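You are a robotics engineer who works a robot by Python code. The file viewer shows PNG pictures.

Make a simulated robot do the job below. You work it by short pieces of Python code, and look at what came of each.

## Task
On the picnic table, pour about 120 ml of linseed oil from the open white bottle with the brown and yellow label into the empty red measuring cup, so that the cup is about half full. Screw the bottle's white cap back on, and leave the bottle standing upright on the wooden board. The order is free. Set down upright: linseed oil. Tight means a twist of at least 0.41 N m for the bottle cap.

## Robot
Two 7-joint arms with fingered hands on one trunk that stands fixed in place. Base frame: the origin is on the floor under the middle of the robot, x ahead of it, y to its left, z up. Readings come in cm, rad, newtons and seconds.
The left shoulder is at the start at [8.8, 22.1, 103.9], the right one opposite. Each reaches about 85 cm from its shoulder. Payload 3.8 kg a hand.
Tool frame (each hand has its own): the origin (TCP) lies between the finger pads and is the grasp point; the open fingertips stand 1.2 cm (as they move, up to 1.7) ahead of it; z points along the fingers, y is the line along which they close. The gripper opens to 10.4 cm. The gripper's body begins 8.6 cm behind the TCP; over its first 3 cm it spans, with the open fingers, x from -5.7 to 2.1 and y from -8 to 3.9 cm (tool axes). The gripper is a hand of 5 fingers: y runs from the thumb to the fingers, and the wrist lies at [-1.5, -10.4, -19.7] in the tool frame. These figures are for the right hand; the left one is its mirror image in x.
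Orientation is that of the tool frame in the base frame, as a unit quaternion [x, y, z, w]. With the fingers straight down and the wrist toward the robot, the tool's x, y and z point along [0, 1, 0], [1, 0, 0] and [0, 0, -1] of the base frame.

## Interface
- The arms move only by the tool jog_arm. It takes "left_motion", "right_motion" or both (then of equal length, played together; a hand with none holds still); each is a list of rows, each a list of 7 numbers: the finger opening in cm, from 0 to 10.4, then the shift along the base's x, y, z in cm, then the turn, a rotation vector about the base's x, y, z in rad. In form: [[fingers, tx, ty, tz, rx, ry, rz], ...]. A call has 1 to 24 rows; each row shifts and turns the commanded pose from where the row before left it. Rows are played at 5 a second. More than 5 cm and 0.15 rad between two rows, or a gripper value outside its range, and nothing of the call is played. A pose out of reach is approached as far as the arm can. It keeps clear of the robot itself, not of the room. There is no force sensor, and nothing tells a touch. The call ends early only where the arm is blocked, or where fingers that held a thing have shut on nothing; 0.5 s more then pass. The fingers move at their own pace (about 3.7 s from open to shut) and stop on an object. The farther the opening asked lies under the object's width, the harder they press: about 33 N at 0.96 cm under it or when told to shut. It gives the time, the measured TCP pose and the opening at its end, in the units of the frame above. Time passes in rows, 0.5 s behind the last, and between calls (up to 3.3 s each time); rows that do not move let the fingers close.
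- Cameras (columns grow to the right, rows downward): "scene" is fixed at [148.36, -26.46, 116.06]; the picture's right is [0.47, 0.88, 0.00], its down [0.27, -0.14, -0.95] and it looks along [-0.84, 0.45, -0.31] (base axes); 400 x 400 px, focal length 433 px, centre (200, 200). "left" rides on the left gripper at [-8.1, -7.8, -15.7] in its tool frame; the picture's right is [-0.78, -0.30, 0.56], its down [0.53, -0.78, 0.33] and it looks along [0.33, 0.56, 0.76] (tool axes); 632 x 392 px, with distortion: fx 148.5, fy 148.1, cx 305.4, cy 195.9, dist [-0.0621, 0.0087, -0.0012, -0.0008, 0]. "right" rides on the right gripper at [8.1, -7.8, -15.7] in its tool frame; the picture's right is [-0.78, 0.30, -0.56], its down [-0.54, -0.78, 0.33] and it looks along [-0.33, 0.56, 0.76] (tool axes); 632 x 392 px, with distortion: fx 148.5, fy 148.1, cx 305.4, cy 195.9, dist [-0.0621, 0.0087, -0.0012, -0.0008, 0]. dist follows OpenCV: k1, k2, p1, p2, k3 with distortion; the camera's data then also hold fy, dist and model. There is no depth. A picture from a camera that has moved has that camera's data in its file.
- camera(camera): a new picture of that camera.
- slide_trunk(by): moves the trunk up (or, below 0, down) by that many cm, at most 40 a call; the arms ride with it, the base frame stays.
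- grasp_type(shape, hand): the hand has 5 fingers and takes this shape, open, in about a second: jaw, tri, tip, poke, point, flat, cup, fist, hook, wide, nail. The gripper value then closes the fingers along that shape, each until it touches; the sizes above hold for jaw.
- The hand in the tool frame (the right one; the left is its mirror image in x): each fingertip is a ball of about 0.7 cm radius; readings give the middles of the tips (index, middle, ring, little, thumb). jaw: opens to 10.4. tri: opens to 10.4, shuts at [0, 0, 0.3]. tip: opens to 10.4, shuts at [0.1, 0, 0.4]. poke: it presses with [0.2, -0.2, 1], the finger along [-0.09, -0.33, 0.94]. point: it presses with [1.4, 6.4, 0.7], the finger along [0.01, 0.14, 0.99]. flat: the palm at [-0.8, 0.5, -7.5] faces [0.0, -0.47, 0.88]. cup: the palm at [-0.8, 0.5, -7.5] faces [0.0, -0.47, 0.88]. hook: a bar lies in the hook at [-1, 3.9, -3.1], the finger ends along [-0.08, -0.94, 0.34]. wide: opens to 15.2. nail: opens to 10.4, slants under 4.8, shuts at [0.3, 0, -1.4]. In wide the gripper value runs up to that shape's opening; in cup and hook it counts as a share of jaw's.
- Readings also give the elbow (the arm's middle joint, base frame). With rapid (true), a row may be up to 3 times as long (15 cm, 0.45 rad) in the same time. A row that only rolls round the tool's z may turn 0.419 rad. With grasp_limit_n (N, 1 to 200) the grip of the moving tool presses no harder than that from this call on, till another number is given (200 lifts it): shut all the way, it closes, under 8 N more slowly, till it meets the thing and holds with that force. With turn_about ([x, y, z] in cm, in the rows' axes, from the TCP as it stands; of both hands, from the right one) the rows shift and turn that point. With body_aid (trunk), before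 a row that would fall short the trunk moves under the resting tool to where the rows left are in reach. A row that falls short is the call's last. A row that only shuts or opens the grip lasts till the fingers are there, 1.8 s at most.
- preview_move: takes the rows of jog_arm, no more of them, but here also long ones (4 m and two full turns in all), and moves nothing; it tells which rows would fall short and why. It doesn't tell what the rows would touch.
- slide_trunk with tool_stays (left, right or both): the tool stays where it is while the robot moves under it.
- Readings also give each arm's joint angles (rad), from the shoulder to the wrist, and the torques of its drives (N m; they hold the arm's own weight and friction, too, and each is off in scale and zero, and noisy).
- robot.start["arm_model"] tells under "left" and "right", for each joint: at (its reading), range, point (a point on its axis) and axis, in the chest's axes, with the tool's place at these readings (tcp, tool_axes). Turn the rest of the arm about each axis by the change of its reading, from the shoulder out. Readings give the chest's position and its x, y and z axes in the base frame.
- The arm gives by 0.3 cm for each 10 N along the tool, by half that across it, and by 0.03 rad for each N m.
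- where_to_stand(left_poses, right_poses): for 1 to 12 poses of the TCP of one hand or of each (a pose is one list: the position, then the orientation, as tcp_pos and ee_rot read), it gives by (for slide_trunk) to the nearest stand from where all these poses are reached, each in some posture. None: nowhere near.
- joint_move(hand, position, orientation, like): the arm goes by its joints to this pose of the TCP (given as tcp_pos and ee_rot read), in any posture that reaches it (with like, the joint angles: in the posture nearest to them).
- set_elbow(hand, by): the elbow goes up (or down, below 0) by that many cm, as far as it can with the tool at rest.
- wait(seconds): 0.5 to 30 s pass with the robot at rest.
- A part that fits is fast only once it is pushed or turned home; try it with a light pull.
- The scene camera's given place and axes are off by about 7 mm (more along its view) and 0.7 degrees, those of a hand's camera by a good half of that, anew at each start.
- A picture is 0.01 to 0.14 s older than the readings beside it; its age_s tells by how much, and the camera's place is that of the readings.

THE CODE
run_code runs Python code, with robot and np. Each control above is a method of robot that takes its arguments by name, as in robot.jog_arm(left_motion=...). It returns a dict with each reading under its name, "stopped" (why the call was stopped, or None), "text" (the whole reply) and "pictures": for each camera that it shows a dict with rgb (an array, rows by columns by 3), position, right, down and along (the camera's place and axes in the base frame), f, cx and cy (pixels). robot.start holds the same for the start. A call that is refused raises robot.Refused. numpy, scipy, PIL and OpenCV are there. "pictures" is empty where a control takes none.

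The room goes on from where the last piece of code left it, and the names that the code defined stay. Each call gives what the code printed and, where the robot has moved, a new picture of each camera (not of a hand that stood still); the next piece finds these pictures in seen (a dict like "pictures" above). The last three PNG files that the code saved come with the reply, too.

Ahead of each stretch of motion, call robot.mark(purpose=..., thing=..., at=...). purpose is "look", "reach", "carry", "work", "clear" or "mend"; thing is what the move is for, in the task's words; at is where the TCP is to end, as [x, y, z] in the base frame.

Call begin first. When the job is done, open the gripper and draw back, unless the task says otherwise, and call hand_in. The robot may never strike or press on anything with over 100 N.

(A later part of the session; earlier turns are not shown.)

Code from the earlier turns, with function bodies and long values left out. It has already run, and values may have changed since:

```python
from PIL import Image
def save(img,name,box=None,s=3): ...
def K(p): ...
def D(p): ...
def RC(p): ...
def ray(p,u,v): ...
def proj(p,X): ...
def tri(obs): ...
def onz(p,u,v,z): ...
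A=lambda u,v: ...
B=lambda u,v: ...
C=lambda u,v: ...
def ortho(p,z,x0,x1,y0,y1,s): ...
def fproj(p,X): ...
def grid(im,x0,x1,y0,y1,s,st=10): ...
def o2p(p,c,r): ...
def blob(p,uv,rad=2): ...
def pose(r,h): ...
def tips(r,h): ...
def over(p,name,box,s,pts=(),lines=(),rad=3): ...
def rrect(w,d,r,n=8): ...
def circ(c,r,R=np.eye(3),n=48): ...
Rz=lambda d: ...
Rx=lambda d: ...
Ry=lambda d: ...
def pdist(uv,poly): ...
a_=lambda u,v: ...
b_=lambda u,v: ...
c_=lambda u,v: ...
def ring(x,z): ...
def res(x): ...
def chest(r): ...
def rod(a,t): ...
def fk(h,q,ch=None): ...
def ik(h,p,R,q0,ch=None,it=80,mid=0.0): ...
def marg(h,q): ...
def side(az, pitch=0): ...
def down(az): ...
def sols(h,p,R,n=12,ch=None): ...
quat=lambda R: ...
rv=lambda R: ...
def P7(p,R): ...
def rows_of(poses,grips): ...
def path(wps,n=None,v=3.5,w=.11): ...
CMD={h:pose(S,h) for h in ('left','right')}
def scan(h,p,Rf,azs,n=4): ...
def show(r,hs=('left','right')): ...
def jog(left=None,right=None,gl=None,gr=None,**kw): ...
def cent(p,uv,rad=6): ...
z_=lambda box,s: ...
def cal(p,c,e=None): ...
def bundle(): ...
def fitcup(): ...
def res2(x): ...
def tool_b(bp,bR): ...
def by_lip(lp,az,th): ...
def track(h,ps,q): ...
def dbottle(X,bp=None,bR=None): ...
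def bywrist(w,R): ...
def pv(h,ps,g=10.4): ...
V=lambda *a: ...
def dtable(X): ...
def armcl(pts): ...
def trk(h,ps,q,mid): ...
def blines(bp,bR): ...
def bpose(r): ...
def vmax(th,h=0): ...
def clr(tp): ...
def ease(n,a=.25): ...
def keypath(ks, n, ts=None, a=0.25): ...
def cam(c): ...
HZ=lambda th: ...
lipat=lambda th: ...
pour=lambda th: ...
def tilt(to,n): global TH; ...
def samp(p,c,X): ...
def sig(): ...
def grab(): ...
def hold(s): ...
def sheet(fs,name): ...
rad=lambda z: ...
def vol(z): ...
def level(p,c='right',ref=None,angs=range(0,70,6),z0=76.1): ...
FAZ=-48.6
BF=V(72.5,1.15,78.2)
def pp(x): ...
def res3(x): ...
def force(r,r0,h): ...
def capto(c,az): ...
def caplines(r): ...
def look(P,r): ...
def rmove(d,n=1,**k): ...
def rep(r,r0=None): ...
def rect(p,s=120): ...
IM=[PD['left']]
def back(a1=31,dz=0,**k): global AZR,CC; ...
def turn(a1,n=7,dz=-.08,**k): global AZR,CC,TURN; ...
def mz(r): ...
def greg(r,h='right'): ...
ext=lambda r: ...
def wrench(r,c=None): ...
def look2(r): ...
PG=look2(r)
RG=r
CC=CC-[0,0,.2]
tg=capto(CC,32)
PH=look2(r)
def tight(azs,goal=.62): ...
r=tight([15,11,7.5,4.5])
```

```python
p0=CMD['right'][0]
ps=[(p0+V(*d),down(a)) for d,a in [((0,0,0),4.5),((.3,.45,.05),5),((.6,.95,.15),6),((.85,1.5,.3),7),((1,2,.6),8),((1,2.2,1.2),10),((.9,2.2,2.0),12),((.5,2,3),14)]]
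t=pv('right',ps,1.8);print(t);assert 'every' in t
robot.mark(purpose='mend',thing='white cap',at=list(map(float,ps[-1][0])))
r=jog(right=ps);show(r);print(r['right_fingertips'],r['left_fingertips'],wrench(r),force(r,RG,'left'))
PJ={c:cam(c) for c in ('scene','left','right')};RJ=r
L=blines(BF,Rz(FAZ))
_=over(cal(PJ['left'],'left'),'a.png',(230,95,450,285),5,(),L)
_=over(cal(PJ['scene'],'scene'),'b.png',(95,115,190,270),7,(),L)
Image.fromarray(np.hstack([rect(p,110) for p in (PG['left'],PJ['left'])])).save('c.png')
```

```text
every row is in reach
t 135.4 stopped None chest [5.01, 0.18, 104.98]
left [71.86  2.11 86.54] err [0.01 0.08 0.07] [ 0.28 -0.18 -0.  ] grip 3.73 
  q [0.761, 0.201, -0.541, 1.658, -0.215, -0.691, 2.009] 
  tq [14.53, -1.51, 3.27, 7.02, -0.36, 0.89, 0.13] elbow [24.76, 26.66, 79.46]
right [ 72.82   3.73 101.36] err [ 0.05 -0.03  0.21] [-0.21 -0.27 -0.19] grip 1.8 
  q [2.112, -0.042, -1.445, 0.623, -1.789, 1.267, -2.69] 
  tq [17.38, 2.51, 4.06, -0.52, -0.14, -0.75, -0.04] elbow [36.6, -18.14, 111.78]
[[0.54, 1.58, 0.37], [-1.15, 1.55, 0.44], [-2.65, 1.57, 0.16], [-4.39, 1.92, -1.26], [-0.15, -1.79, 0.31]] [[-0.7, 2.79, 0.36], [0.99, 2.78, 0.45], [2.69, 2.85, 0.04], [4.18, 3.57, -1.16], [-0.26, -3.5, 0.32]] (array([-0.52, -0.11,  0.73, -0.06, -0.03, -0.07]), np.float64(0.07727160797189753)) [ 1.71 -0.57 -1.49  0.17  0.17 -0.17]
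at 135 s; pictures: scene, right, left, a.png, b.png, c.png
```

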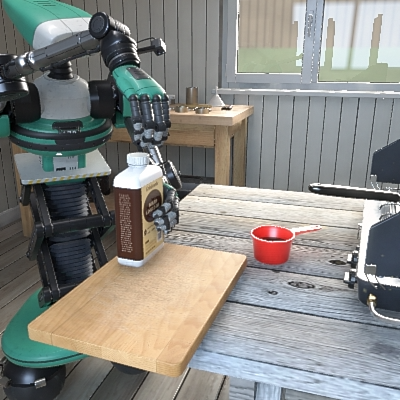

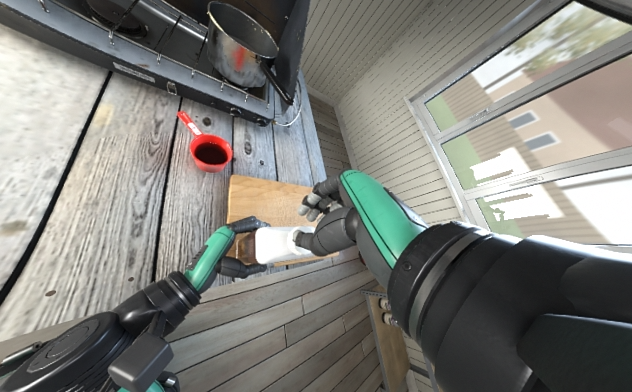

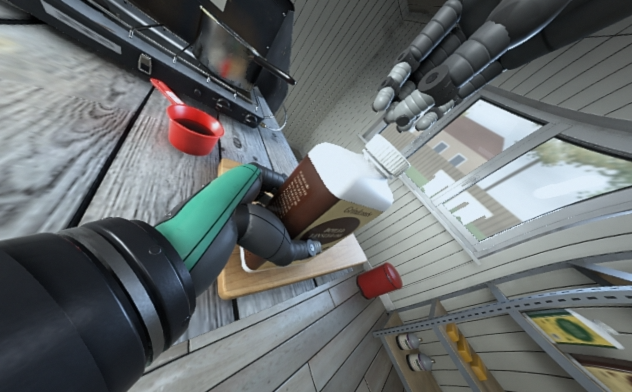

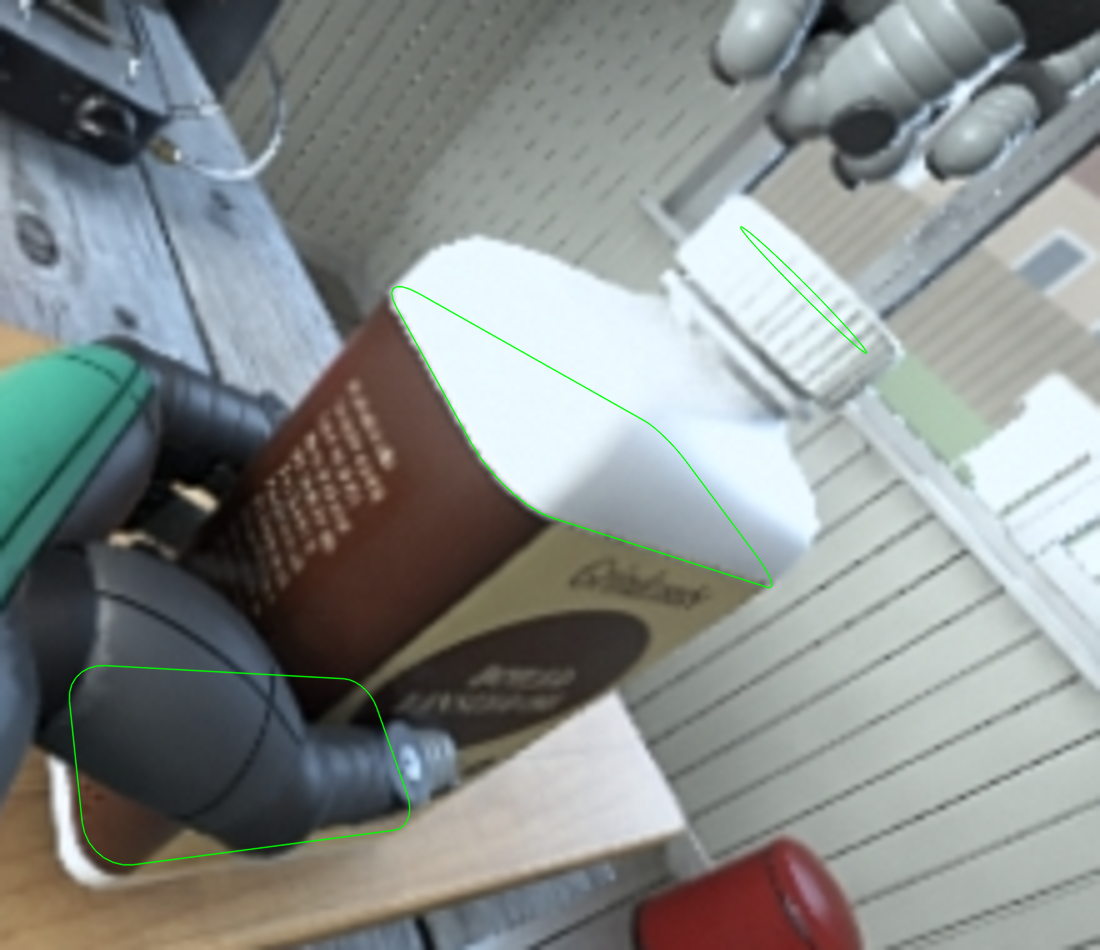

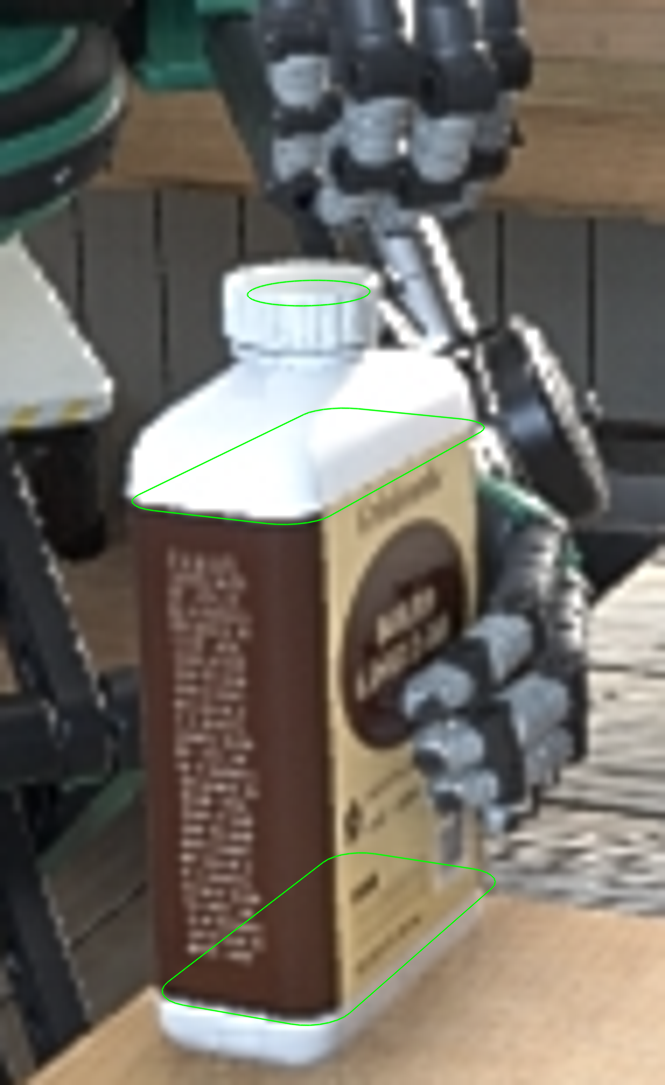

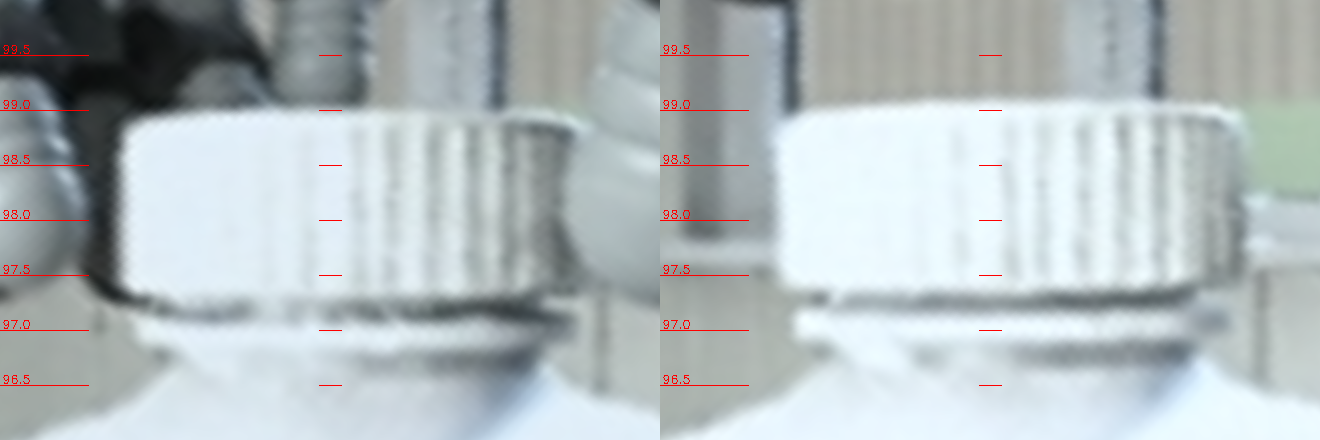

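```python
uf=Rz(FAZ)[:,0];pl,Rl=CMD['left']
psL=[CMD['left']]*6+path([CMD['left'],(pl-uf*8+[0,0,2.2],Rl),(pl-uf*16+[-1,0,7],Rl)],n=10)
psR=path([CMD['right'],(CMD['right'][0]+[-2,-1.5,3],down(12)),(V(60,-11,108),down(5))],n=16)
gl=[4,4.8,5.6,6.5,7.5,8.5,9.5]+[10.4]*9;gr=list(np.linspace(2.4,10.4,16))
t=robot.preview_move(left_motion=rows_of(psL,gl),right_motion=rows_of(psR,gr))['text'];print(t);assert 'every' in t
robot.mark(purpose='clear',thing='linseed oil bottle',at=list(map(float,psL[-1][0])))
r=jog(left=psL,right=psR,gl=gl,gr=gr);show(r)
PK={c:cam(c) for c in ('scene','left','right')}
_=over(cal(PK['scene'],'scene'),'a.png',(20,120,400,390),3.5,(),blines(BF,Rz(FAZ)))
save(PK['left'],'b.png',(100,40,460,320),3.5)
save(PK['right'],'c.png',(100,60,340,260),5)
```

```text
every row is in reach
left fingertips at the last pose, as now bent (base frame): [[62.8, 15.4, 94.1], [62.5, 15.7, 92.4], [62.0, 16.4, 90.9], [61.7, 18.1, 89.7], [57.9, 11.4, 93.6]]
right fingertips at the last pose, as now bent (base frame): [[61.5, -10.3, 107.7], [61.7, -12.0, 107.7], [61.8, -13.6, 108.0], [62.3, -15.2, 109.3], [58.2, -11.3, 107.8]]
t 138.9 stopped None chest [5.01, 0.19, 104.98]
left [60.14 13.97 93.5 ] err [-0.13 -0.06  0.03] [ 0.05 -0.08 -0.05] grip 9.44 
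  q [0.469, 0.656, -0.281, 2.274, 0.131, -0.874, 1.995] 
  tq [9.79, 3.79, 4.62, 5.51, -0.59, 0.92, 0.0] elbow [16.11, 38.98, 81.28]
right [ 59.91 -11.01 108.1 ] err [-0.09 -0.01  0.1 ] [0.16 0.01 0.27] grip 10.01 
  q [2.234, 0.646, -1.382, 1.567, -1.74, 1.559, -2.316] 
  tq [14.21, -0.53, 6.9, -1.98, -0.47, -0.36, -0.06] elbow [31.87, -37.31, 114.24]
at 139 s; pictures: scene, right, left, a.png, b.png, c.png
```

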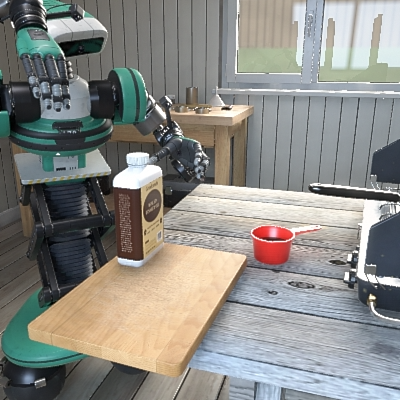

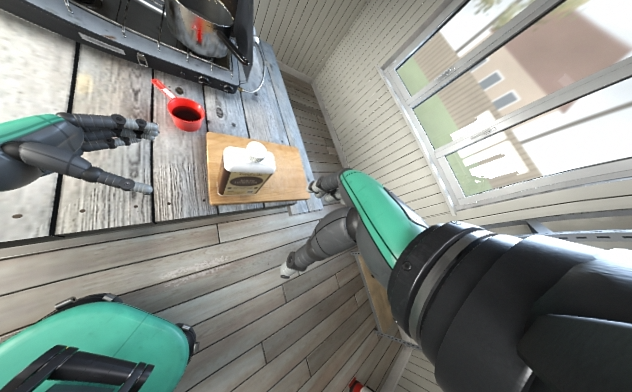

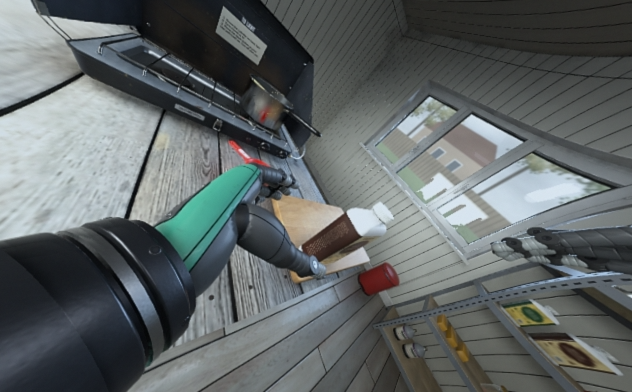

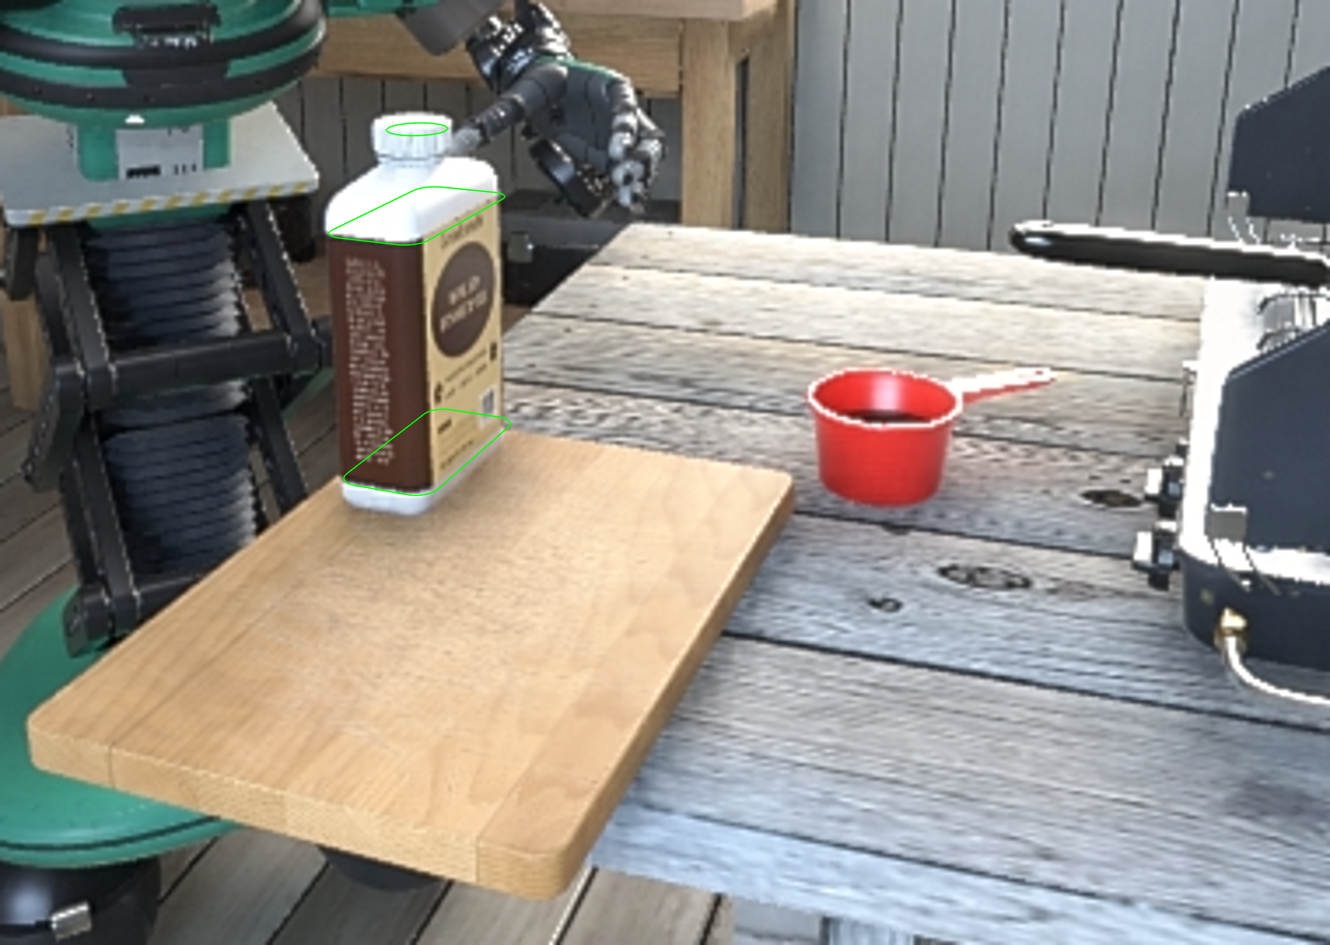

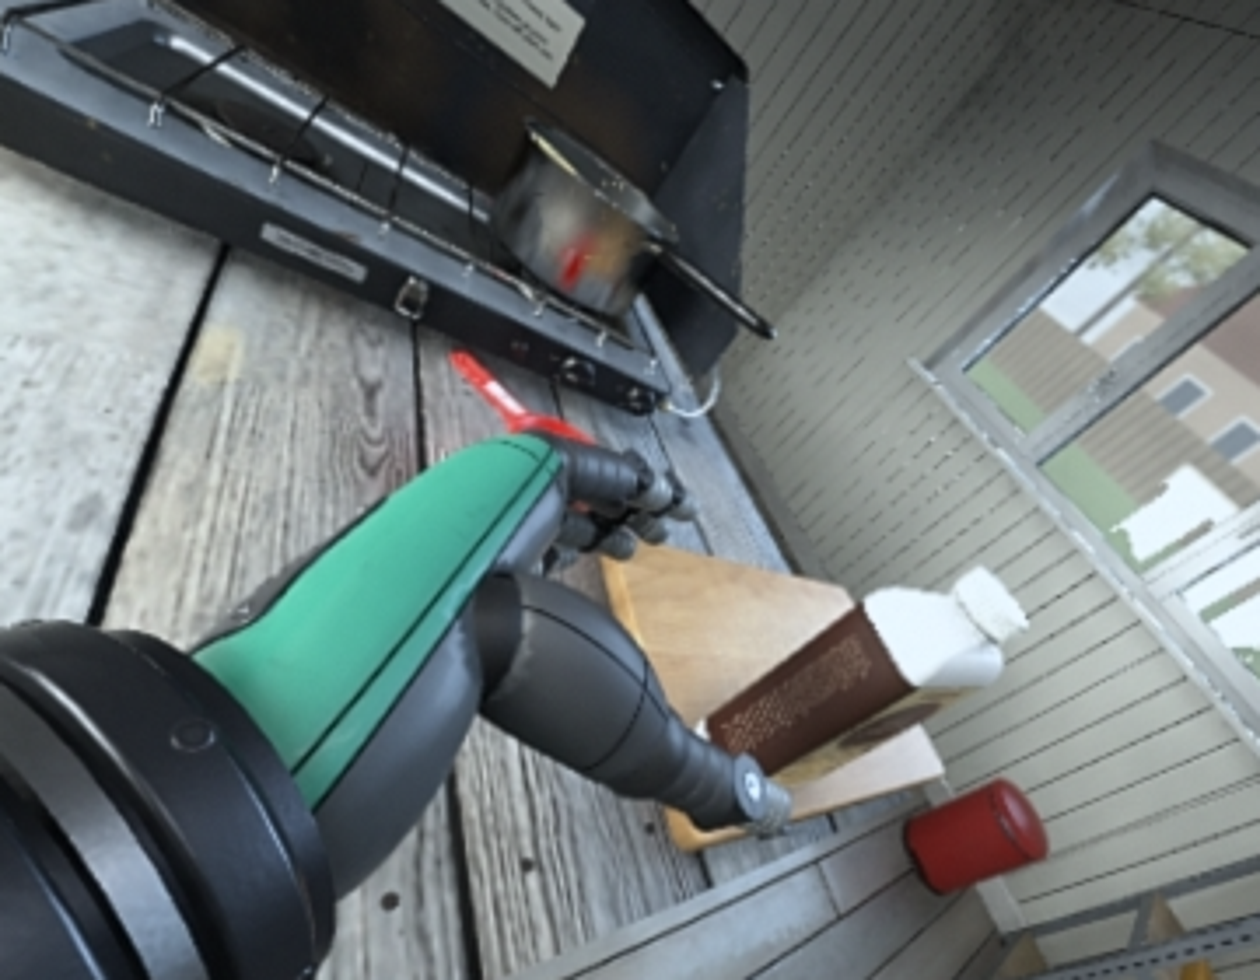

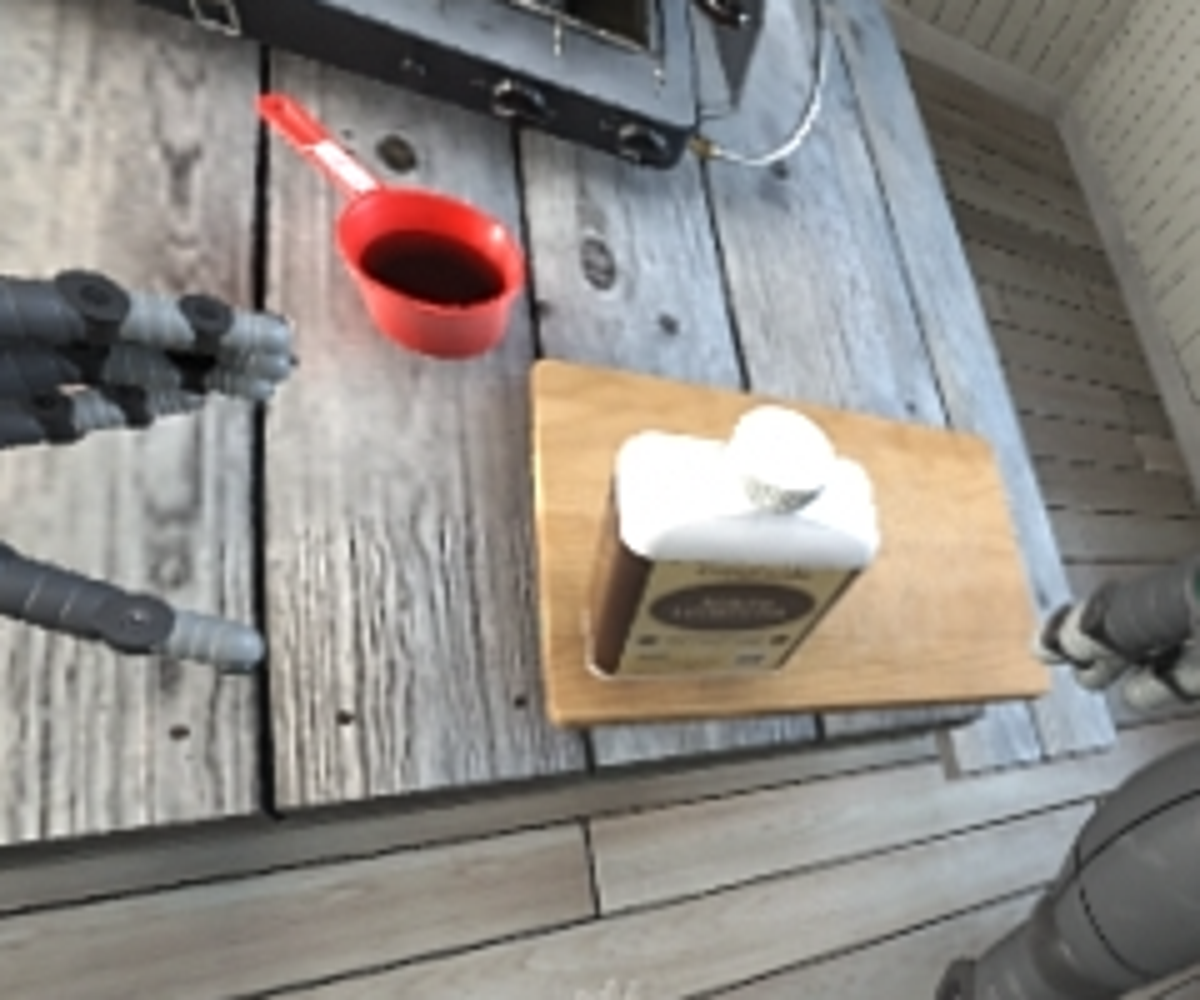

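Request:
hand_in()

```text
Handed in.
```

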